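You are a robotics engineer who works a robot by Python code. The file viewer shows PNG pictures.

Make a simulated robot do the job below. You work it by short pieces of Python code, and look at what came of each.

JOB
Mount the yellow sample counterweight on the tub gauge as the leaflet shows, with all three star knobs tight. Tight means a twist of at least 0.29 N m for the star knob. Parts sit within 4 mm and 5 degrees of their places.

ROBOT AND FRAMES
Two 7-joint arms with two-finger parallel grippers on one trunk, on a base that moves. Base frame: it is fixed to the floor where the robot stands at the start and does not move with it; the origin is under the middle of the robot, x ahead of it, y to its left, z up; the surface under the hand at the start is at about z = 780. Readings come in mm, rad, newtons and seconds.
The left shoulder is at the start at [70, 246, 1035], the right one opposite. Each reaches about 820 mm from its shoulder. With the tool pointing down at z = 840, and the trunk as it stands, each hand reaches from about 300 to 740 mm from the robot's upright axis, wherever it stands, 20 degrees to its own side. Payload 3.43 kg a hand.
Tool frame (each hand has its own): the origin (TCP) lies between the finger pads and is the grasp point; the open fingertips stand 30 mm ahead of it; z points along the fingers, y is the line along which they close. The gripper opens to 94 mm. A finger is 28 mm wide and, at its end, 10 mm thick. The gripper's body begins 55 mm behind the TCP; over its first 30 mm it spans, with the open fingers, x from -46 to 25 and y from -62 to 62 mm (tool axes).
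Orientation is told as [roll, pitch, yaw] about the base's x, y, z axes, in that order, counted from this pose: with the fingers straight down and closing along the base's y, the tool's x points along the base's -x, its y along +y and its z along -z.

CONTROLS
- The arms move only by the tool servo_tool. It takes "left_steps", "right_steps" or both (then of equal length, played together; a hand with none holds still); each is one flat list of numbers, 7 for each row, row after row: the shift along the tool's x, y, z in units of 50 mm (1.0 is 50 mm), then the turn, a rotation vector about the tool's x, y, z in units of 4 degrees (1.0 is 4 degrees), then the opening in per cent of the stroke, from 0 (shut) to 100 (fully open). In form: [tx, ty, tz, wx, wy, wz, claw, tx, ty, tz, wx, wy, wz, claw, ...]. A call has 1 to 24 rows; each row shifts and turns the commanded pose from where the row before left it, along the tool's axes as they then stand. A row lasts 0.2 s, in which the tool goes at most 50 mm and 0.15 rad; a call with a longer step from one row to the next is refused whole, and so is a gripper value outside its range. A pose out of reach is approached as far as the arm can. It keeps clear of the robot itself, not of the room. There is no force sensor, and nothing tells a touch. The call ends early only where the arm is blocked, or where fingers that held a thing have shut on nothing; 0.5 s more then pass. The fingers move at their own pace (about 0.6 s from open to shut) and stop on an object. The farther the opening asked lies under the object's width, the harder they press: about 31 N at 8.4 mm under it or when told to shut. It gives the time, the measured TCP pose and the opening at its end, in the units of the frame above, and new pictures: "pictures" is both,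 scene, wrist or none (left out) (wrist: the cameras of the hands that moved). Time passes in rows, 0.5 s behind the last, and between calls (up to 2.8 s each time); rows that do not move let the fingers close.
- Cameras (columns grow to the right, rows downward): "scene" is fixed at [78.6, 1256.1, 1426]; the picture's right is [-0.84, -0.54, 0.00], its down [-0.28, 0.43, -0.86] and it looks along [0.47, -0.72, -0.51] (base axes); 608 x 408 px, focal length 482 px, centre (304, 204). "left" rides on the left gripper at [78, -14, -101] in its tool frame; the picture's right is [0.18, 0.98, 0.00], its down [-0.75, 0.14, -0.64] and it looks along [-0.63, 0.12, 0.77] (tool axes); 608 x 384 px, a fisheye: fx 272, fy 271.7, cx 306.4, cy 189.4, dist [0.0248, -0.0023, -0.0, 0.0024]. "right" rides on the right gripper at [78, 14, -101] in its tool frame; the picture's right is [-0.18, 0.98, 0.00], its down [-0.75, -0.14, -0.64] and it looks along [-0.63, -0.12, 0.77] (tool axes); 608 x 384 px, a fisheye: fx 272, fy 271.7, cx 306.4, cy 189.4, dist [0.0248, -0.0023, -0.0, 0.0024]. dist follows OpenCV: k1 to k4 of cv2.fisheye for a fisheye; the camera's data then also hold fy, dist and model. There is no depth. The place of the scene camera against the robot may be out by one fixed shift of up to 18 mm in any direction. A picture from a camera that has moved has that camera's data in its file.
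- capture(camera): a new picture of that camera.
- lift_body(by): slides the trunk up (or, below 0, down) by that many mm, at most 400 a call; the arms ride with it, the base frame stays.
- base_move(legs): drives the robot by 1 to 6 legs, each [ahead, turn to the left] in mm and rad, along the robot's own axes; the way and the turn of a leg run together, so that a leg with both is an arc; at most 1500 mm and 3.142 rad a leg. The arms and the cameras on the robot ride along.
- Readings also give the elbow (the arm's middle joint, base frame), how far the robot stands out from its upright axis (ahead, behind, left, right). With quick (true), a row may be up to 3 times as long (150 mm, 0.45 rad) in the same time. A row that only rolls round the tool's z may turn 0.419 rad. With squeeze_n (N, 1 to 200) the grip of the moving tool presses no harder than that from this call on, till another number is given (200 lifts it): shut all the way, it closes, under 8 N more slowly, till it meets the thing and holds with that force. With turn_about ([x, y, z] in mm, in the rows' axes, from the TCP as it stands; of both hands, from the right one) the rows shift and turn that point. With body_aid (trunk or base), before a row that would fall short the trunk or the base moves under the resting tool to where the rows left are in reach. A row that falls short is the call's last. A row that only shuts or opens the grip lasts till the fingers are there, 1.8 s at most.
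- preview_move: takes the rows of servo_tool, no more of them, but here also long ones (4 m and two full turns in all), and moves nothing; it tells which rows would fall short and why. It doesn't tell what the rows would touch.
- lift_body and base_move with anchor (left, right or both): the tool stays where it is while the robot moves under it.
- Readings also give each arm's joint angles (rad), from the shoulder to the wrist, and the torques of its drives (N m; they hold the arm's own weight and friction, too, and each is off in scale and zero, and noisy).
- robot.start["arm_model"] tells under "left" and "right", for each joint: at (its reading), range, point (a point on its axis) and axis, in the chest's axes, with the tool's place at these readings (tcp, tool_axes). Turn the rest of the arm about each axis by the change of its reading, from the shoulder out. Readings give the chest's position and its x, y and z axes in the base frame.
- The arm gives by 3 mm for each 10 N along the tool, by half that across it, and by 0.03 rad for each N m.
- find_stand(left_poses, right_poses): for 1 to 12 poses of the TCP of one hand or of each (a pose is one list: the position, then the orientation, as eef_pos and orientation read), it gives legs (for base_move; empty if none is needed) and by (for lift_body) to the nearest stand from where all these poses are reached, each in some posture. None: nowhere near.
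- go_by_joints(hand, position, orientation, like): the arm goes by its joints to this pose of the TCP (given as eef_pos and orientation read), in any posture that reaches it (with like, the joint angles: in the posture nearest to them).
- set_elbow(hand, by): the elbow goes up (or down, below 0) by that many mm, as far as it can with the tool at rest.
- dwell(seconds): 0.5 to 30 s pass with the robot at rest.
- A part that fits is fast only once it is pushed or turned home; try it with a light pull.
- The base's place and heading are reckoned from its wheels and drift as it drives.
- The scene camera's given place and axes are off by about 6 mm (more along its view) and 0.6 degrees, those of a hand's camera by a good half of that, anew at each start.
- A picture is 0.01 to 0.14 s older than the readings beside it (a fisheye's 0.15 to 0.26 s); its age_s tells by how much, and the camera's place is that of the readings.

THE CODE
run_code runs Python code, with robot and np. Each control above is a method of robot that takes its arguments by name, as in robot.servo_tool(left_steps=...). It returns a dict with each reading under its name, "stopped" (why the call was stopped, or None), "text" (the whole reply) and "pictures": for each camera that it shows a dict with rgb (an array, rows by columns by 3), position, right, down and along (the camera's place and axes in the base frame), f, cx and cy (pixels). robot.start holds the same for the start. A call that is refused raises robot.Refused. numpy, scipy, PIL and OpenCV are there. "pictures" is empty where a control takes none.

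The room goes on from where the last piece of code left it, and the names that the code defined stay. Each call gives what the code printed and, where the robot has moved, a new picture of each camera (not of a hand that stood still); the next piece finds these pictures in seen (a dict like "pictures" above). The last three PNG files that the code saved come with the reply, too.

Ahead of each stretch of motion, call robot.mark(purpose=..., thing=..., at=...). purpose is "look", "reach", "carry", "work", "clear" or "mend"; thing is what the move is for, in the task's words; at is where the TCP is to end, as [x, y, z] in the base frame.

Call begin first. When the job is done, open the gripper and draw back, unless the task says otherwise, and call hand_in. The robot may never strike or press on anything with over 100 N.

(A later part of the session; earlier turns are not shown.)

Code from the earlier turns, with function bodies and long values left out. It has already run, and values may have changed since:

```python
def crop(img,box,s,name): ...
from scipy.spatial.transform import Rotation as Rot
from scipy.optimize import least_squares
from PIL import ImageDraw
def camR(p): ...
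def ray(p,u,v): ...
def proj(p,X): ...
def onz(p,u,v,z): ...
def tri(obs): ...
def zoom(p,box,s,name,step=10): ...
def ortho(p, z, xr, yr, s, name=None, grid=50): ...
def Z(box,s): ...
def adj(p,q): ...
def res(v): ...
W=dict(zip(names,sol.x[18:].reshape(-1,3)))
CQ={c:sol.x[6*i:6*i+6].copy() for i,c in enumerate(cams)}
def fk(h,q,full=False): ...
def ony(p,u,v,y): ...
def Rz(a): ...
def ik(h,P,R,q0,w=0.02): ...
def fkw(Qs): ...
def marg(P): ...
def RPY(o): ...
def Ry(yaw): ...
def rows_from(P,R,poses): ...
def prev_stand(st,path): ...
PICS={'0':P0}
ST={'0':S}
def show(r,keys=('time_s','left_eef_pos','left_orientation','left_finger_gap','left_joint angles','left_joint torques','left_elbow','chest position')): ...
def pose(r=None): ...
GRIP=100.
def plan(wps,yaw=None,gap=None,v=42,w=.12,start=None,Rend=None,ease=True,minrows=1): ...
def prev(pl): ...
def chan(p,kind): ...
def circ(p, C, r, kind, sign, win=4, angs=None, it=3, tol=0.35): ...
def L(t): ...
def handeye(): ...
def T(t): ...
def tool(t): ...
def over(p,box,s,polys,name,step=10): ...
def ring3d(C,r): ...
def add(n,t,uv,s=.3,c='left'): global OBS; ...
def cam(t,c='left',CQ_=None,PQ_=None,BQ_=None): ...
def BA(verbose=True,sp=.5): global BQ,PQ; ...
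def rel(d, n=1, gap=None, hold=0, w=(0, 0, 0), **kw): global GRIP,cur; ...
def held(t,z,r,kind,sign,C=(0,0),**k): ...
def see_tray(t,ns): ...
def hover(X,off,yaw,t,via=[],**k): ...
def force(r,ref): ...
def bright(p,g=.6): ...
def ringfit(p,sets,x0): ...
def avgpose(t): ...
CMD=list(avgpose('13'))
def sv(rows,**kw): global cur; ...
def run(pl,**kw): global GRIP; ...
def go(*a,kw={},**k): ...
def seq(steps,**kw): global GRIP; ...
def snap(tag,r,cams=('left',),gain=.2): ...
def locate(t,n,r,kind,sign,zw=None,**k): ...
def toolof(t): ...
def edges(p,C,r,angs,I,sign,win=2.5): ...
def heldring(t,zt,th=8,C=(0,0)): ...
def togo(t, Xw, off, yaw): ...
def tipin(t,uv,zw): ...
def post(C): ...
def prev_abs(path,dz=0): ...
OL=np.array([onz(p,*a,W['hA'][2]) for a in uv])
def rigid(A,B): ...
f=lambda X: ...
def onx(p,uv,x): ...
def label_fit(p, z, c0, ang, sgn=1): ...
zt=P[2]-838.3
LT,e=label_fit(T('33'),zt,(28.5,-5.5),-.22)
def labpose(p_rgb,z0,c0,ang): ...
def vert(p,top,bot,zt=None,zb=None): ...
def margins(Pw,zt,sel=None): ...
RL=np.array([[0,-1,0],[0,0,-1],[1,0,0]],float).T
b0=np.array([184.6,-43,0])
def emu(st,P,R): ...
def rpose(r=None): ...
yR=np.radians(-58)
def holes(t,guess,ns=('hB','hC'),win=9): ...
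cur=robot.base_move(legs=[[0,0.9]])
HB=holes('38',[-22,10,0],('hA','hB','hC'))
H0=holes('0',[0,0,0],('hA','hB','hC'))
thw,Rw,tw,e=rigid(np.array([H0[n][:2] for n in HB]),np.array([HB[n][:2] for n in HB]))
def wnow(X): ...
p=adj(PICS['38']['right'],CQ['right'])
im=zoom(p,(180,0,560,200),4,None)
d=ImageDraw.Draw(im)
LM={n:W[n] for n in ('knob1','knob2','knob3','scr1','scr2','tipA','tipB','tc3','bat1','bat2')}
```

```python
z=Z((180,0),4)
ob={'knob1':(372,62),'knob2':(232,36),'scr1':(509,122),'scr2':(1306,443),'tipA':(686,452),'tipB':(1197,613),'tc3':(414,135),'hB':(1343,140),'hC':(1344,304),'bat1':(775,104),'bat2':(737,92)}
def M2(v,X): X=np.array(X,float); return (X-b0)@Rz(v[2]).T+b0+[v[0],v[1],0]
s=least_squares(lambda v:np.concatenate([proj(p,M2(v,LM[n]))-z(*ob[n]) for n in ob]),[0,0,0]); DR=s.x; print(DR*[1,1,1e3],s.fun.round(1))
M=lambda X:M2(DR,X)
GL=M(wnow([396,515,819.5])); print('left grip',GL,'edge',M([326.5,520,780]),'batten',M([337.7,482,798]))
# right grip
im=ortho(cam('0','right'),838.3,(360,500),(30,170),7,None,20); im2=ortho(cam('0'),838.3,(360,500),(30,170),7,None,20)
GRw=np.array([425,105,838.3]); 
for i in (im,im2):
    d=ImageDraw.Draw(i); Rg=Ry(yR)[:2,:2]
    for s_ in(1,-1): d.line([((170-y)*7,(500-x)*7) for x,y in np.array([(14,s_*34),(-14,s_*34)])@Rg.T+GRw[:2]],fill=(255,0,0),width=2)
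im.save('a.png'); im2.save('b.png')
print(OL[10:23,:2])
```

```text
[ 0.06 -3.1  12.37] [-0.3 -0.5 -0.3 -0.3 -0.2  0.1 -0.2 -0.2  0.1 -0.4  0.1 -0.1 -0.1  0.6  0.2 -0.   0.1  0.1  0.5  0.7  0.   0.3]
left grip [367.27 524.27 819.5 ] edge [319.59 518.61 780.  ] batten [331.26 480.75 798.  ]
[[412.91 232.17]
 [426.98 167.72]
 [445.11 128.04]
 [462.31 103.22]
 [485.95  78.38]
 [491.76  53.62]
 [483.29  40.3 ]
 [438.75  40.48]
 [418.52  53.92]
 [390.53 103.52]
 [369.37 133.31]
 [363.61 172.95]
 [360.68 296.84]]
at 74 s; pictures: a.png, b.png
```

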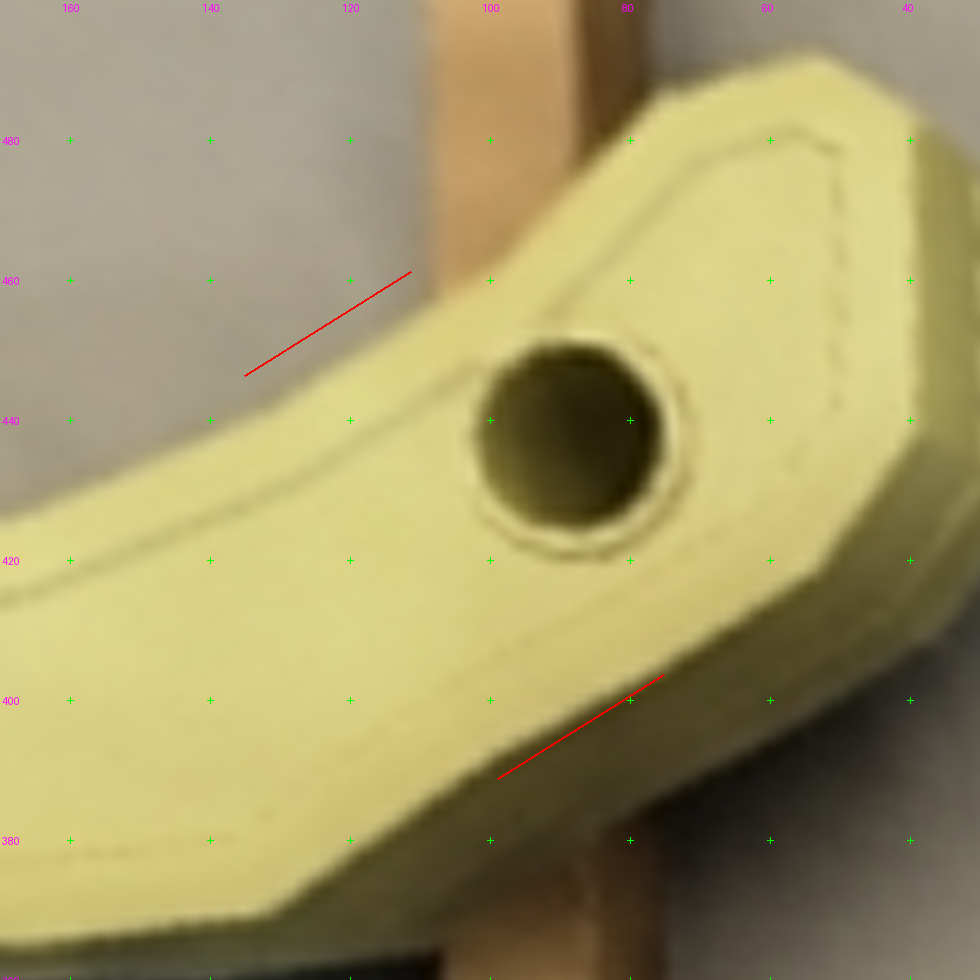

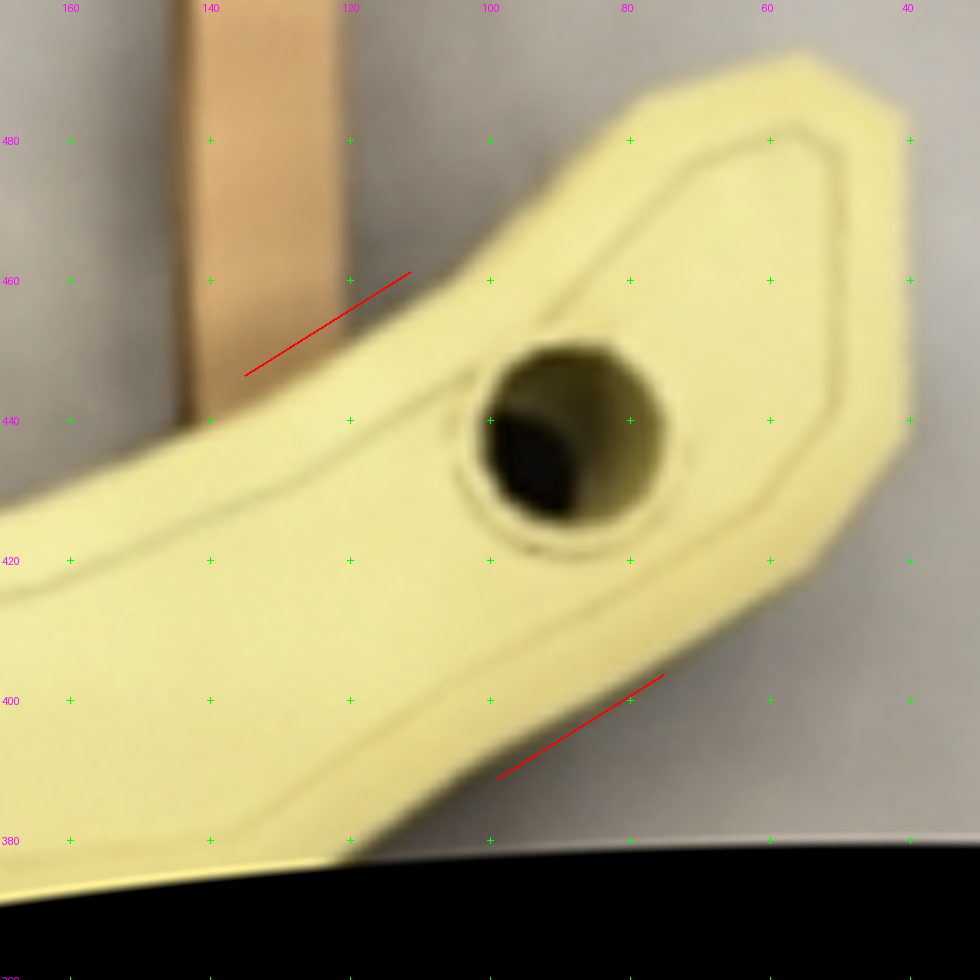

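```python
GR=M(wnow([423.8,104.3,847.5])); yR=np.radians(-59.5)+DR[2]+thw; RLw=Rz(DR[2]+thw+.017)@RL
CMDR=list(rpose()); GRIPR=100.
def advance(C,rows):
    P,R=C
    for r in np.reshape(rows,(-1,7)):
        P=P+R@r[:3]*50; R=R@Rot.from_rotvec(r[3:6]*np.radians(4)).as_matrix()
    C[:]=[P,R]
def show2(r):
    show(r); print('   R',r['right_eef_pos'],r['right_orientation'],r['right_finger_gap'],r['right_joint angles'],r['right_joint torques'],r['right_elbow'])
def run2(pl=None,pr=None,check=True,dry=False,**kw):
    global cur,GRIP,GRIPR
    a={}
    if pl: a['left_steps']=rows_from(*CMD,pl)
    if pr: a['right_steps']=rows_from(*CMDR,pr)
    if check or dry:
        t=robot.preview_move(**a)['text']
        if dry: return t
        if 'every row is in reach' not in t or 'short' in t: raise Exception(t)
    cur=robot.servo_tool(**a,**kw)
    if pl: advance(CMD,a['left_steps']); GRIP=pl[-1][2]
    if pr: advance(CMDR,a['right_steps']); GRIPR=pr[-1][2]
    show2(cur)
    if cur['stopped'] or 'short' in cur['text']: print(cur['text']); raise Exception('stopped')
def plan2(la,lk,ra,rk):
    n=max(len(plan(la,start=tuple(CMD),**lk)[1]),len(plan(ra,start=tuple(CMDR),**rk)[1]))
    out=[]
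    for wps,k,C in((la,lk,CMD),(ra,rk,CMDR)):
        fine=plan(wps,start=tuple(C),**{**k,'ease':False,'minrows':2*(n-1)})[1]
        out.append(fine[0:-1:2]+[fine[-1]])
    return out
cur=robot.lift_body(by=-70); CMD[0]=CMD[0]-[0,0,70]; CMDR[0]=CMDR[0]-[0,0,70]; show2(cur)
pre=GL-RLw[:,2]*85+[0,0,2.5]
pl,pr=plan2([(120,480,815),pre-RLw[:,2]*50,pre],dict(Rend=RLw,gap=48,w=.14),[(500,90,1020),GR+[12,0,65],GR+[0,0,33]],dict(yaw=yR,gap=84))
print(len(pl),len(pr),run2(pl,pr,dry=True))
run2(pl,pr); snap('39',cur,('left','right','scene'))
```

```text
stopped: None | time_s: 75.0 | eef_pos: [-26.2, 341.2, 811.9] | orientation: [-0.005, -0.001, 2.306] | finger_gap: 90.4 | joint angles: [2.52, 0.969, -1.447, 2.452, 2.262, -0.703, -1.646] | joint torques: [0.43, -8.51, -3.85, 0.63, -0.02, -0.01, 0.03] | elbow: [87.6, 474.1, 1285.7] | chest position: [184.6, -41.9, 1174.3]
   R [605.7, 3.6, 1240.6] [0.001, 0.0, 0.475] 94.2 [2.693, 0.695, 1.04, 1.85, 1.738, 2.021, -2.857] [10.23, -2.33, 6.44, -5.66, -0.02, -0.07, 0.1] [540.8, -321.5, 1383.0]
14 14 every row is in reach
stopped: None | time_s: 78.4 | eef_pos: [283.1, 520.0, 821.8] | orientation: [-1.57, -0.005, 1.603] | finger_gap: 47.7 | joint angles: [2.649, 1.588, -0.78, 1.644, 1.555, -1.501, -1.087] | joint torques: [3.61, -11.68, 3.01, 0.13, 0.07, -0.74, 0.0] | elbow: [7.9, 467.3, 1144.9] | chest position: [184.6, -42.5, 1176.6]
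   R [399.5, 114.1, 879.3] [0.001, 0.002, -1.028] 84.1 [2.059, -0.079, 0.983, 2.11, 1.504, 0.948, 0.077] [10.52, 3.3, 6.39, -1.7, -0.11, -0.16, 0.17] [568.9, -68.6, 1293.0]
cmd [282.31 521.58 822.  ] read-cmd [ 0.79 -1.58 -0.2 ] cam-cmd [-0.21 -1.51 -1.97] mrad [5.17 0.78 1.81]
at 78 s; pictures: scene, right, left
```

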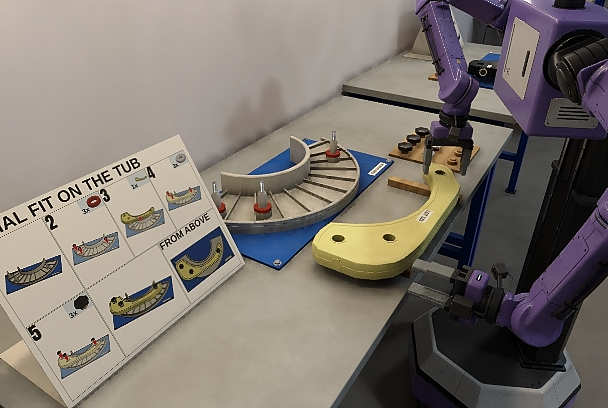

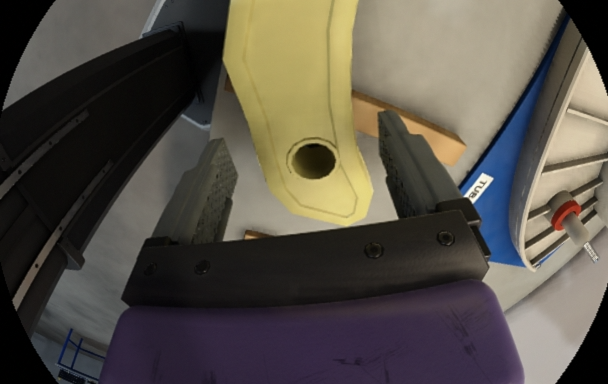

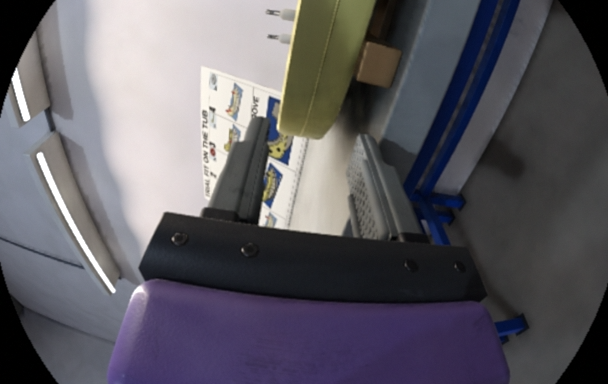

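```python
zoom(bright(PICS['39']['left'],.7),(250,0,430,160),8,'a.png')
p=cam('39','scene'); P,R=avgpose('39')
def Minv(X): return (np.array(X,float)-b0-[DR[0],DR[1],0])@Rz(DR[2])+b0
wc=Minv(P-R[:,2]*190); print(wc,proj(p,wc),np.linalg.norm(wc-p['position']))
a=np.linspace(0,2*np.pi,50); dd=(wc-p['position']); dd/=np.linalg.norm(dd); e1=np.cross(dd,[0,0,1]); e1/=np.linalg.norm(e1); e2=np.cross(dd,e1)
q=cur['left_joint angles']; _,_,pts_,axs=fk('left',q,True); axw=axs@Rz(.477).T; print(axw[4:])
over(bright(p,.7),(390,220,608,370),6.5,[wc+60*(np.outer(np.cos(a),e1)+np.outer(np.sin(a),e2)),[wc,wc-[0,0,69]],[wc-axw[5]*60,wc+axw[5]*60]],'b.png')
def rpose(r=None):
    r=r or cur; return np.array(r['right_eef_pos'],float),RPY(r['right_orientation'])
ps=[];Rs=[]
for t in PICS:
    if 'right' in PICS[t]:
        P,R=rpose(ST[t]); pp=PICS[t]['right']; ps.append(R.T@(pp['position']-P)); Rs.append(R.T@camR(pp))
HPR=np.mean(ps,0); HRR=Rot.from_matrix(Rs).mean().as_matrix(); print(np.array(ps))
def TR(t,q=None):
    p=dict(PICS[t]['right']); p['position']=HPR; p['right'],p['down'],p['along']=HRR.T; return adj(p,CQR if q is None else q)
z=Z((120,90),4); FR=[((14,47.1,30),z(1068,87)),((14,-47.1,30),z(381,199)),((-14,-47.1,30),z(441,347))]
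s=least_squares(lambda q:np.r_[((proj(TR('0',q),[a for a,_ in FR])-[u for _,u in FR])/.8).ravel(),(q-CQ['right'])/[2,2,2,.003,.003,.003]],CQ['right']); CQR=s.x; print(CQR*[1,1,1,57,57,57],s.fun[:6])
zz=879.7-838.3
c=circ(TR('39'),[-21,3,zz],13,'G',-1,win=6,it=5); print(c['C'],c['r'],c['rms'])
im=ortho(TR('39'),zz,(-60,50),(-60,60),7,None,10); d=ImageDraw.Draw(im)
for s_ in (1,-1): d.line([((60-s_*42)*7,(50-14)*7),((60-s_*42)*7,(50+14)*7)],fill=(255,0,0),width=1)
im.save('c.png')
```

```text
[ 99.58 517.88 821.03] [533.17 318.45] 944.6598402314378
[[-0.3  -0.06  0.95]
 [-0.52  0.75  0.41]
 [-1.   -0.03  0.  ]]
[[  77.51   14.02 -100.04]
 [  77.92   15.32  -99.94]
 [  78.47   14.31 -100.76]
 [  79.04   15.64  -99.4 ]
 [  78.8    15.4  -100.93]]
[ 1.14  1.54  2.37 -0.03  0.37 -0.19] [-0.95 -1.05 -0.14 -0.44  1.41  1.84]
[-19.56   3.39  41.4 ] 13.625379381179444 0.10209627718171888
at 78 s; pictures: a.png, b.png, c.png
```

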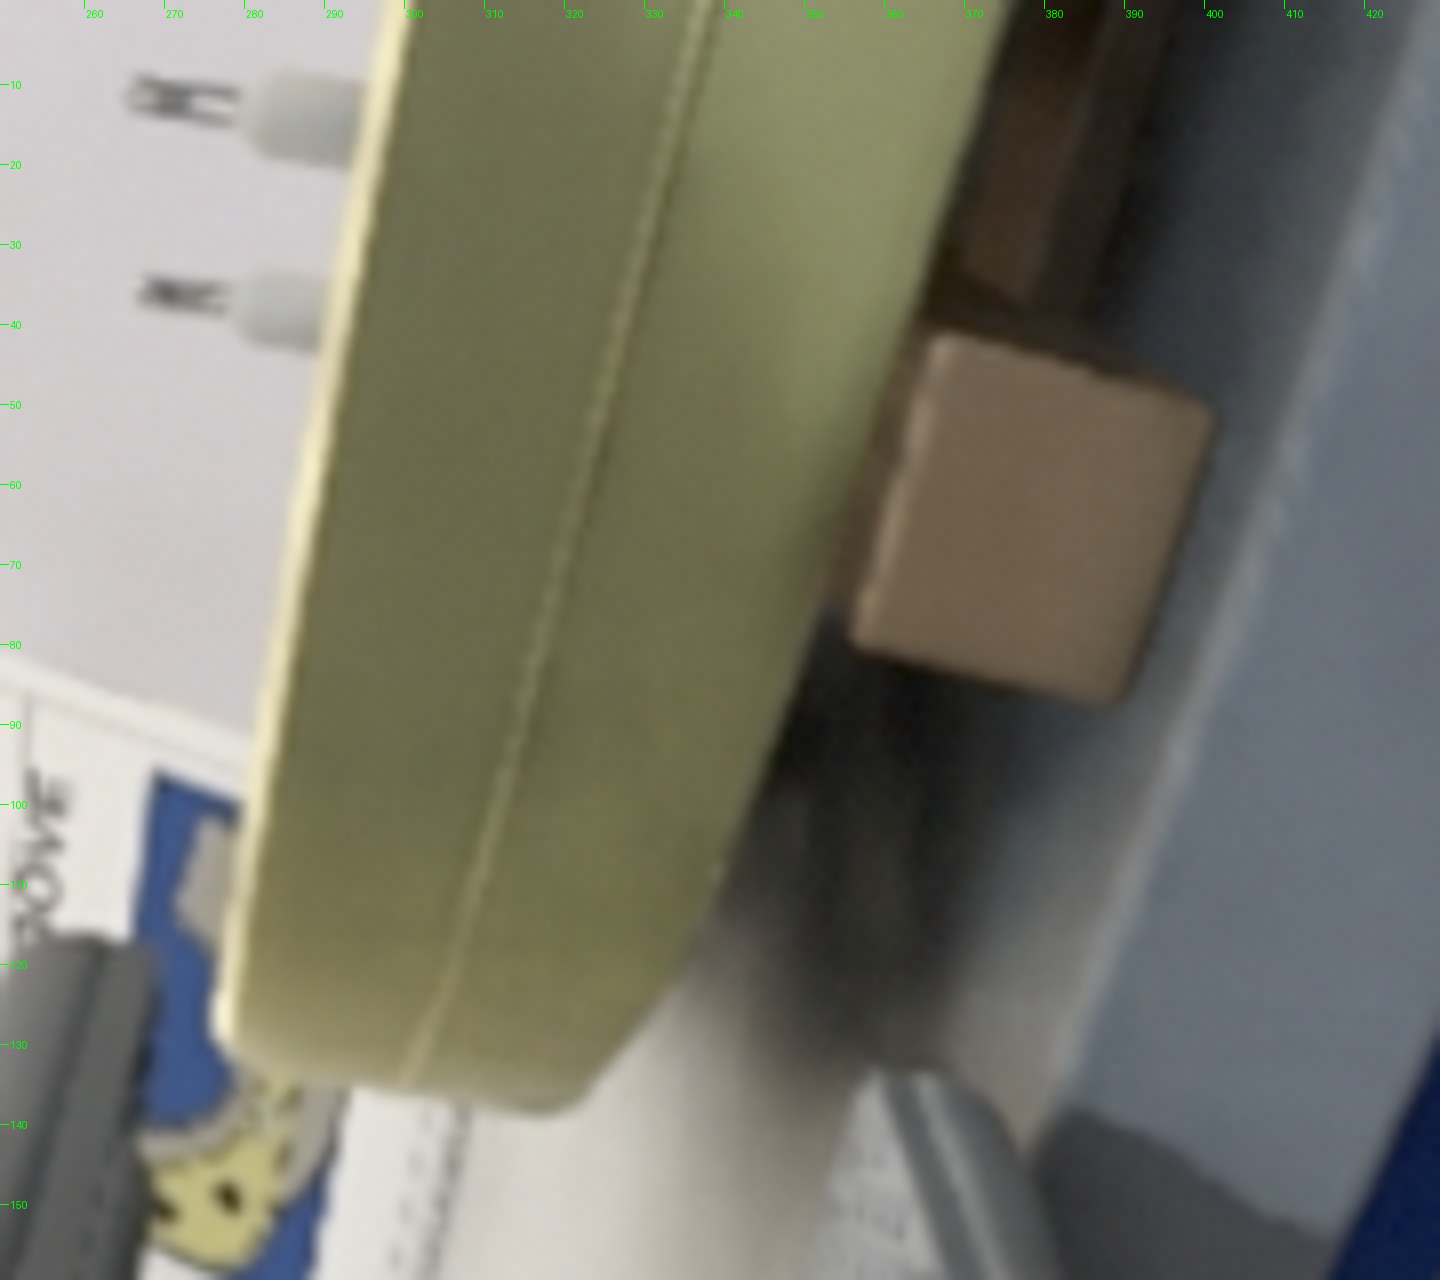

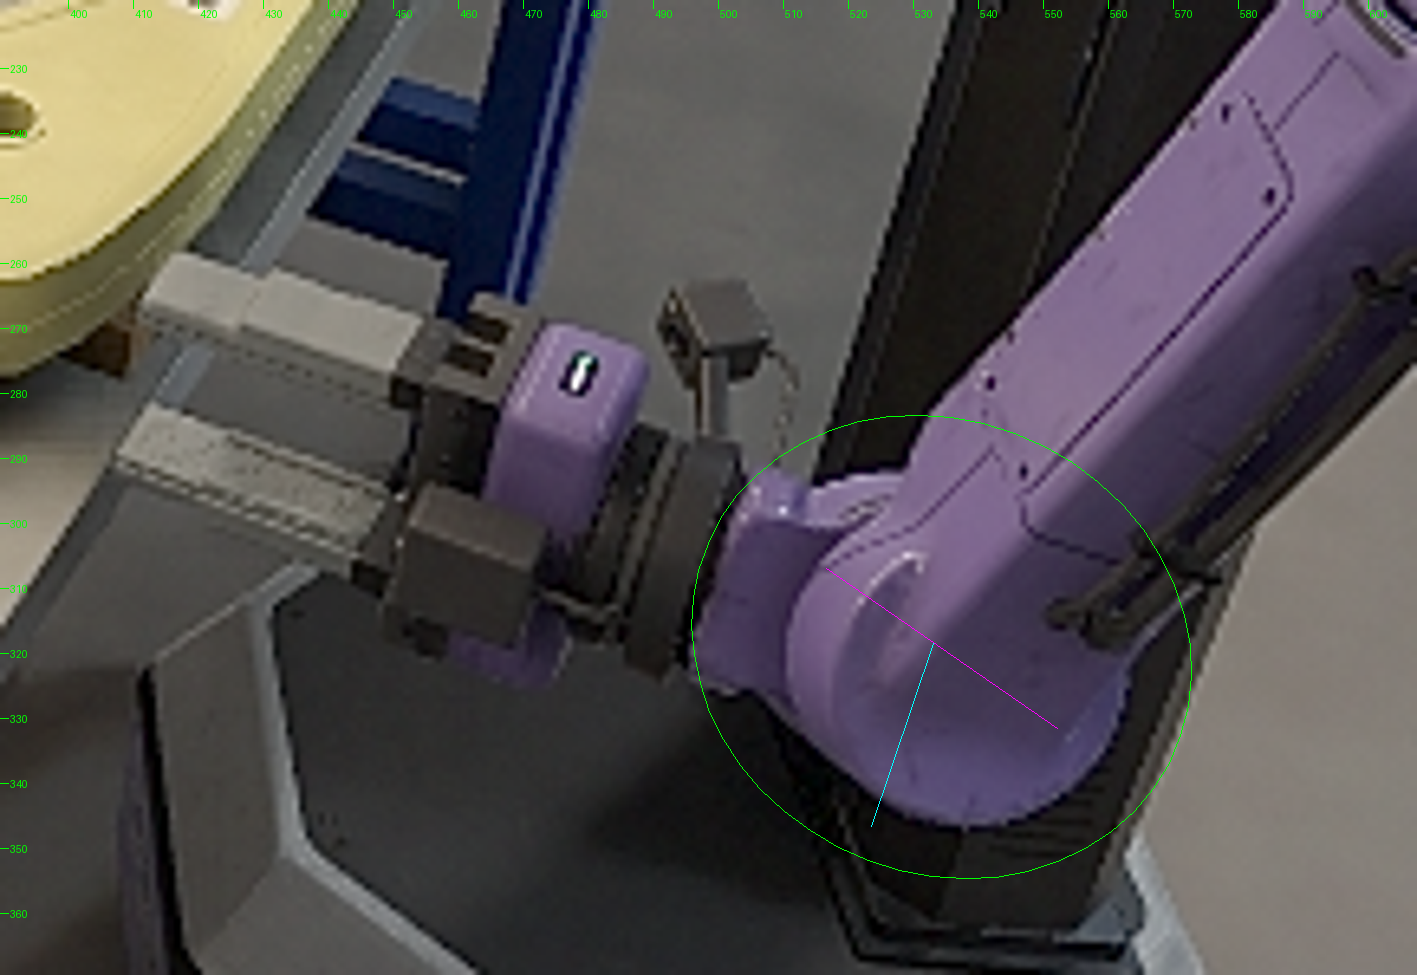

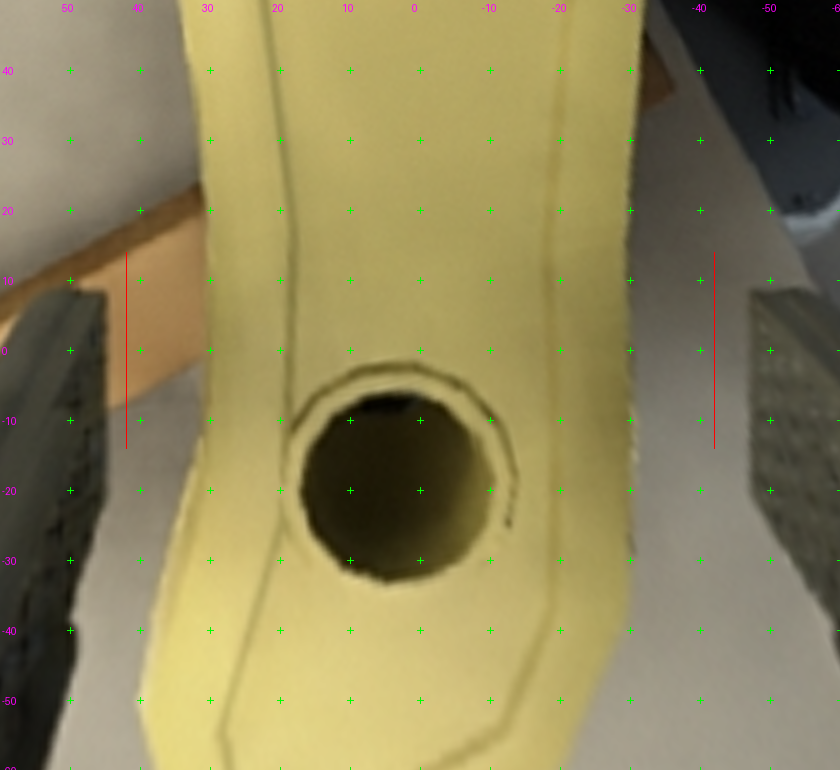

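```python
z=Z((250,0),8); p=T('39'); P,R=avgpose('39'); print(P,R)
print('expected batten corner',R.T@(M([337.7,482,798])-P),'table edge',R.T@(M([326.5,520,780])-P))
for zz in (44,47,50):
    print(zz,[onz(p,*z(*a),zz)[:2] for a in [(932,326),(1220,405),(1122,712),(845,645)]])
Xw=M(wnow([365.5,466,838.3])); g=R.T@(Xw-P); print('weight face',g)
print([onz(p,*z(*a),g[2])[:2] for a in [(290,500),(318,505),(573,540),(835,565)]])
g=R.T@(M([327,490,780])-P); print('edge',[onz(p,*z(*a),g[2])[:2] for a in [(1300,450),(1187,750),(1075,1060)]])
for n,a in (('tipB',(124,96)),('tipC',(137,290))):
    g=R.T@(M(W[n])-P); print(n,g,onz(p,*z(*a),g[2]))
```

```text
[282.6  520.03 820.92] [[ 0.03 -0.    1.  ]
 [-1.    0.01  0.03]
 [-0.01 -1.   -0.  ]]
expected batten corner [41.01 22.67 47.33] table edge [ 2.87 40.88 36.94]
44 [array([62.06, 17.47]), array([62.27, 38.02]), array([39.08, 38.32]), array([39.03, 17.63])]
47 [array([61.75, 18.2 ]), array([61.96, 39.17]), array([38.29, 39.47]), array([38.23, 18.35])]
50 [array([61.43, 18.92]), array([61.65, 40.32]), array([37.5 , 40.63]), array([37.44, 19.08])]
weight face [ 46.92 -17.66  53.34]
[array([ 39.38, -21.26]), array([ 39.34, -19.26]), array([40.09, -1.15]), array([42.32, 17.58])]
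edge [array([61.76, 41.51]), array([39.55, 40.95]), array([14.65, 41.12])]
tipB [ 42.16 -75.58 417.19] [ 39.95 -82.12 417.19]
tipC [-17.39 -75.29 506.12] [-19.06 -82.19 506.12]
at 78 s; pictures: none, as the robot has not moved
```

```python
def relp(C,steps,g0):
    P,R=C; out=[]; g=g0
    for s in steps:
        P=P+R@np.array(s[:3],float)
        if len(s)>3 and s[3] is not None: g=min(100,s[3]/.94)
        out.append((P,R,g))
    return out
robot.mark(purpose='reach',thing='yellow sample counterweight, with both hands',at=[float(x) for x in GL])
run2(relp(CMD,[(0,-2.6,10),(0,-.1,18),(0,-.1,18),(0,0,12)],GRIP),relp(CMDR,[(1,0,6),(0,0,10),(0,0,10),(0,0,6)],GRIPR))
snap('40',cur,('left','right','scene')); print(force(cur,ST['39']))
zoom(bright(PICS['40']['left'],.6),(220,0,480,240),5.5,'a.png')
```

```text
stopped: None | time_s: 79.7 | eef_pos: [341.3, 522.7, 821.8] | orientation: [-1.572, -0.003, 1.603] | finger_gap: 47.7 | joint angles: [2.665, 1.691, -0.602, 1.653, 1.386, -1.237, -1.152] | joint torques: [4.87, -11.0, 4.22, 0.38, 0.06, -0.72, 0.04] | elbow: [1.3, 462.1, 1118.2] | chest position: [184.5, -42.3, 1176.7]
   R [398.6, 115.1, 847.2] [0.001, 0.002, -1.026] 84.1 [2.005, -0.14, 0.915, 2.072, 1.452, 0.881, 0.141] [11.4, 3.17, 5.87, -1.59, 0.08, -0.14, 0.14] [565.5, -47.3, 1276.1]
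cmd [340.34 523.12 824.58] read-cmd [ 0.96 -0.42 -2.78] cam-cmd [ 0.05 -2.95 -3.13] mrad [ 2.79 -1.29  1.02]
[-6.09  0.79  4.97  0.45  0.86  0.36]
at 80 s; pictures: scene, right, left, a.png
```

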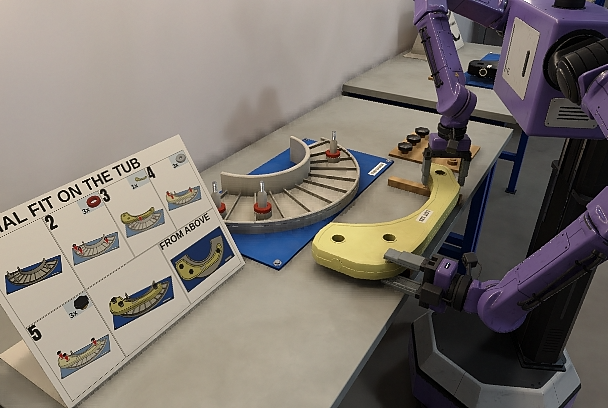

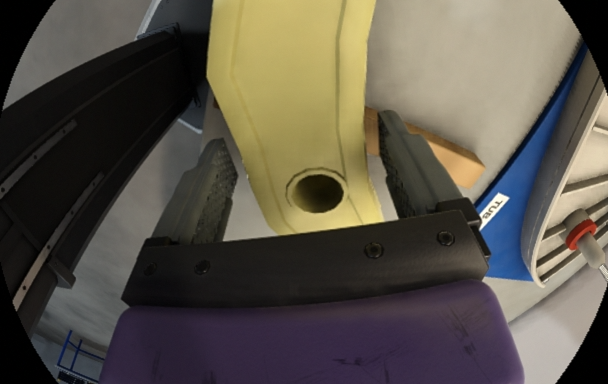

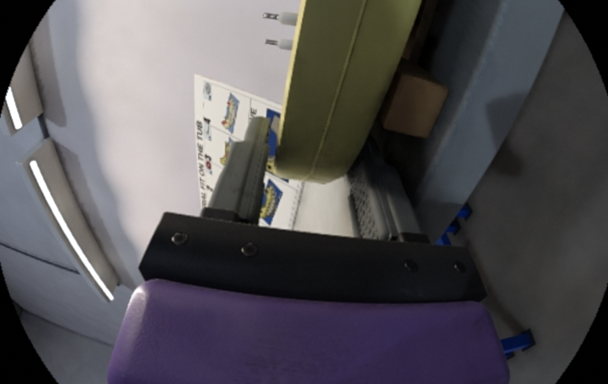

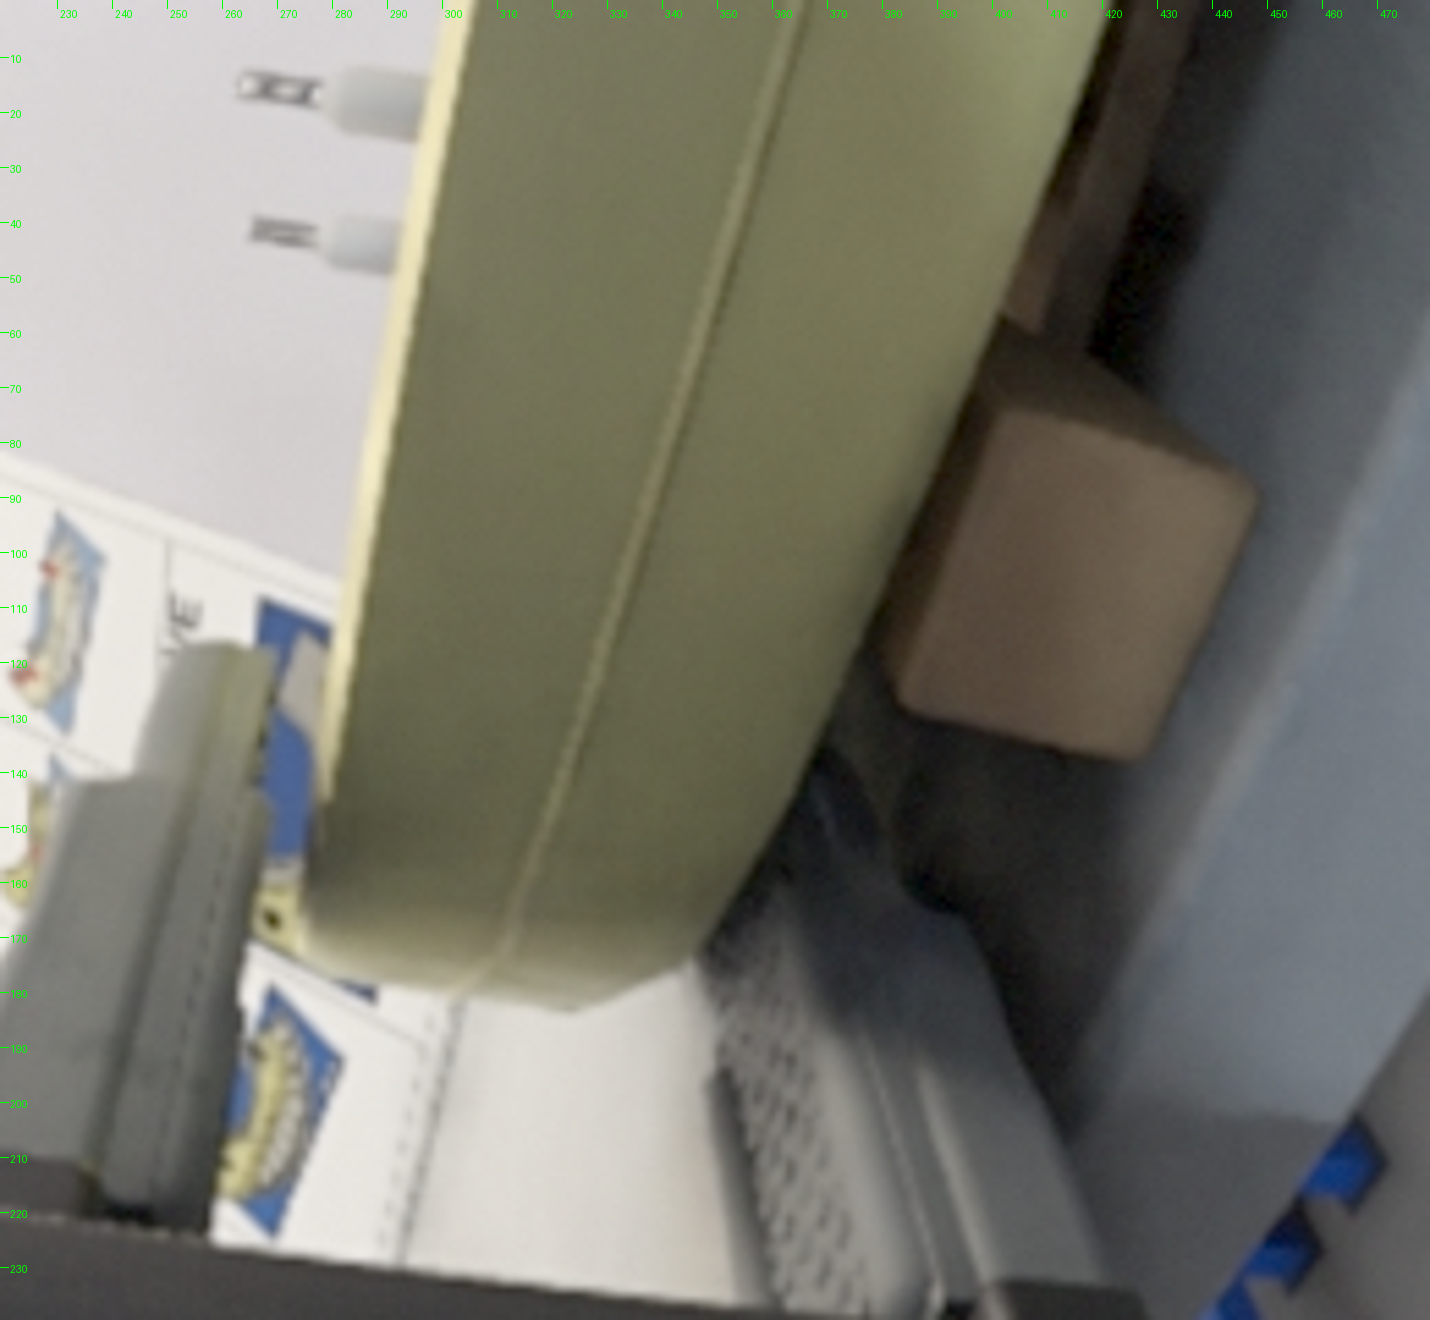

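```python
z=Z((220,0),5.5); p=T('40')
for zz in (-14,-11,-8): print(zz,[onz(p,*z(*a),zz)[:2] for a in [(1000,398),(1266,490),(1142,765),(890,705)]])
print([onz(p,*z(*a),-4.7)[:2] for a in [(350,550),(380,555),(632,570),(880,610)]])
c=circ(TR('40'),[-20,3,9.3],13.5,'G',-1,win=4,it=5); print(c['C'],c['r'],c['rms'])
holes('40',[-22,10,0]);
```

```text
-14 [array([61.12, 18.  ]), array([60.74, 37.94]), array([39.18, 37.76]), array([39.24, 17.95])]
-11 [array([60.56, 19.22]), array([60.17, 39.85]), array([37.86, 39.66]), array([37.93, 19.18])]
-8 [array([60.  , 20.45]), array([59.6 , 41.76]), array([36.55, 41.57]), array([36.61, 20.4 ])]
[array([ 39.18, -18.59]), array([ 39.16, -16.52]), array([41.31,  0.56]), array([42.27, 18.53])]
[-19.01   4.87   9.3 ] 13.620647857151225 0.09978851026514057
40 hB [402.16 452.43 838.35] 13.19 0.28 [388.74 237.05]
40 hC [490.19 514.32 838.34] 13.08 0.2 [337.68 237.83]
at 80 s; pictures: none, as the robot has not moved
```

```python
run2(relp(CMD,[(0,-1.3,8),(0,-.4,10),(0,-.2,8),(0,0,0)],GRIP),relp(CMDR,[(0,1.3,0),(0,0,0),(0,0,0),(0,0,0)],GRIPR))
snap('41',cur,('left','right','scene')); print(force(cur,ST['40'])); h=holes('41',[-22,10,0])
if np.linalg.norm(h['hB']-HB['hB'])<1:
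    run2(relp(CMD,[(0,0,0,0),(0,0,0)],GRIP),relp(CMDR,[(0,0,0,0),(0,0,0)],GRIPR),squeeze_n=200)
    snap('42',cur,('left','right','scene'),gain=0); print(force(cur,ST['41'])); holes('42',[-22,10,0])
    c=circ(TR('42'),[-20,3,9.3],13.5,'G',-1,win=4,it=5); print(c['C'],c['r'],c['rms'])
    zoom(bright(PICS['42']['left'],.6),(220,0,520,260),5,'a.png')
```

```text
stopped: None | time_s: 80.8 | eef_pos: [366.4, 524.3, 824.5] | orientation: [-1.57, -0.003, 1.603] | finger_gap: 48.4 | joint angles: [2.684, 1.765, -0.522, 1.646, 1.274, -1.108, -1.162] | joint torques: [5.74, -11.42, 6.41, 1.81, 0.17, -1.15, 0.07] | elbow: [-1.7, 453.4, 1100.7] | chest position: [184.3, -41.4, 1175.5]
   R [399.6, 116.2, 847.9] [0.001, 0.002, -1.026] 84.1 [2.004, -0.138, 0.913, 2.065, 1.456, 0.88, 0.134] [11.05, 2.97, 6.54, -1.49, 0.0, -0.06, 0.13] [565.5, -47.3, 1276.1]
cmd [366.43 523.62 825.89] read-cmd [-0.03  0.68 -1.39] cam-cmd [-0.38 -0.32 -4.59] mrad [1.69 0.82 1.55]
[ 3.14  2.51 -8.99 -0.37 -0.7  -1.11]
41 hB [402.86 452.36 838.35] 13.21 0.21 [388.44 236.93]
41 hC [490.78 514.18 838.34] 13.06 0.2 [337.47 237.7 ]
stopped: None | time_s: 81.6 | eef_pos: [366.2, 523.5, 821.8] | orientation: [-1.568, -0.003, 1.605] | finger_gap: 44.3 | joint angles: [2.684, 1.768, -0.524, 1.642, 1.271, -1.11, -1.161] | joint torques: [8.68, -13.43, 9.67, 3.08, 0.84, -2.05, -0.22] | elbow: [-3.8, 453.6, 1096.6] | chest position: [184.6, -41.0, 1175.4]
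   R [401.0, 116.4, 848.6] [0.0, 0.0, -1.026] 63.7 [2.005, -0.138, 0.913, 2.068, 1.456, 0.881, 0.134] [12.4, 3.33, 7.25, -2.62, -0.53, -0.29, 0.44] [565.5, -47.3, 1276.1]
cmd [366.39 523.66 825.29] read-cmd [-0.19 -0.16 -3.49] cam-cmd [-1.36 -2.45 -4.81] mrad [0.89 1.37 1.82]
[  3.04   1.67 -14.85  -0.91  -1.24  -1.39]
42 hB [402.29 452.31 838.35] 13.19 0.2 [388.7 237. ]
42 hC [490.25 514.32 838.34] 13.05 0.19 [337.66 237.82]
[-20.12   3.61   9.3 ] 13.666061490786769 0.0966769220583279
at 82 s; pictures: scene, right, left, a.png
```

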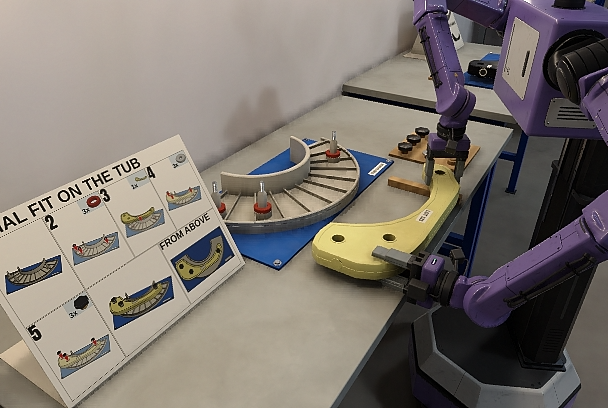

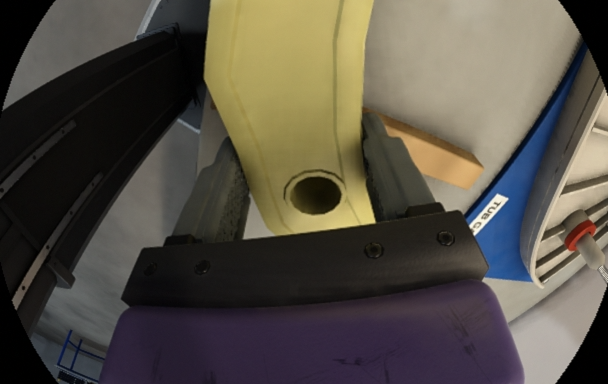

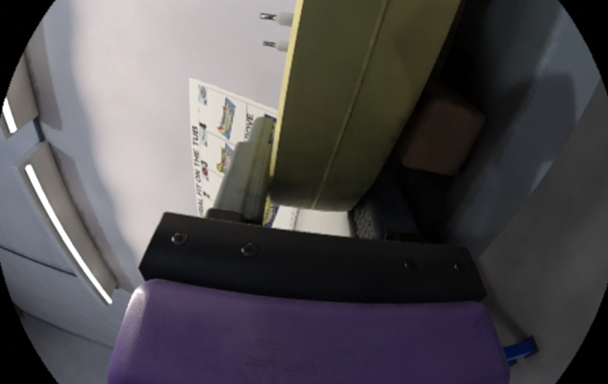

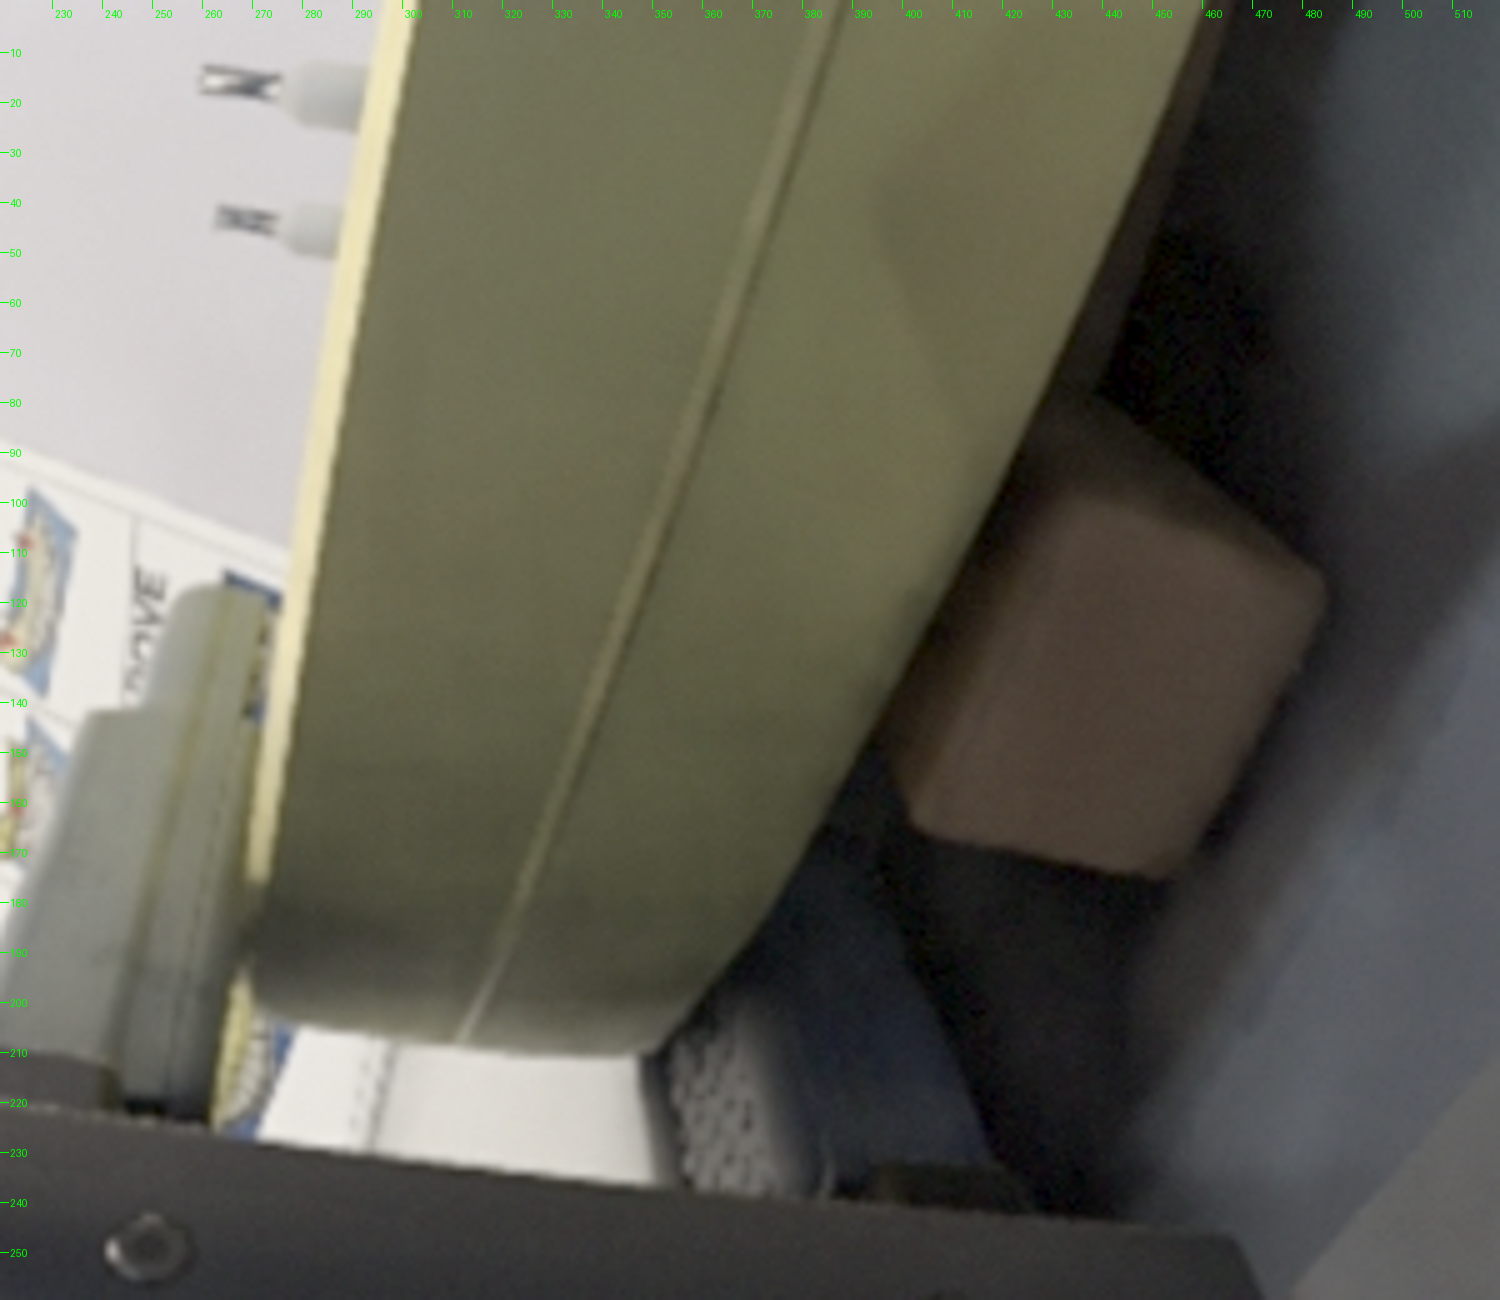

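```python
def worldp(C,steps,g):
    P,R=C; out=[]
    for s in steps: P=P+np.array(s,float); out.append((P,R,g))
    return out
def forceR(r,ref):
    q=r['right_joint angles']; Tt,RR,pts,axs=fk('right',q,True)
    J=np.vstack([np.cross(axs,(Tt-pts)/1000).T,axs.T]); dt=np.array(r['right_joint torques'])-ref['right_joint torques']
    return np.linalg.lstsq(J.T,-dt,rcond=None)[0]
def holeA(t,z0=9.3):
    p=TR(t); c=circ(p,[-20,3.5,z0],13.5,'G',-1,win=4,it=5); o=p['position']; Xh=o+(c['C']-o)*13.64/c['r']; print('hole A in right tool',Xh,round(c['rms'],2)); return Xh
robot.mark(purpose='carry',thing='yellow sample counterweight onto the three posts',at=[671,563,851])
run2(worldp(CMD,[(0,0,1),(0,0,4),(0,0,6),(0,0,4)],0),worldp(CMDR,[(0,0,4),(0,0,5),(0,0,6),(0,0,4)],0))
snap('43',cur,('left','right','scene'),gain=0); print(force(cur,ST['40']),forceR(cur,ST['41']),rpose()[0]-CMDR[0])
holeA('42'); holeA('43'); holes('43',[-22,10,14])
zoom(bright(PICS['43']['left'],.6),(220,0,520,260),5,'a.png')
zoom(PICS['43']['scene'],(290,120,520,310),6,'b.png')
```

```text
stopped: None | time_s: 83.6 | eef_pos: [367.3, 526.5, 837.0] | orientation: [-1.56, -0.006, 1.605] | finger_gap: 44.4 | joint angles: [2.627, 1.681, -0.494, 1.702, 1.363, -1.131, -1.19] | joint torques: [14.44, -14.14, 14.07, 4.67, 0.49, -5.1, 0.52] | elbow: [4.0, 462.6, 1122.3] | chest position: [186.0, -38.1, 1174.7]
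   R [400.9, 118.1, 862.1] [-0.014, 0.008, -1.028] 63.7 [2.026, -0.101, 0.946, 2.086, 1.489, 0.904, 0.094] [14.15, 4.87, 8.76, -1.71, -0.22, 0.29, 0.1] [569.7, -61.4, 1286.5]
cmd [366.39 523.66 840.29] read-cmd [ 0.91  2.84 -3.29] cam-cmd [ 1.26  1.99 -4.89] mrad [2.87 9.93 1.45]
[ -0.59   0.43 -25.13   0.83   0.62   0.2 ] [  0.39   3.71 -13.74  -0.33   0.56  -0.02] [-0.77  2.55 -5.4 ]
hole A in right tool [-19.91   3.63   9.06] 0.1
hole A in right tool [-20.05   3.68   9.39] 0.1
43 hB [404.24 455.49 852.35] 13.07 0.2 [387.87 231.89]
43 hC [491.13 518.81 852.34] 13.04 0.23 [336.52 233.15]
at 84 s; pictures: scene, right, left, a.png, b.png
```

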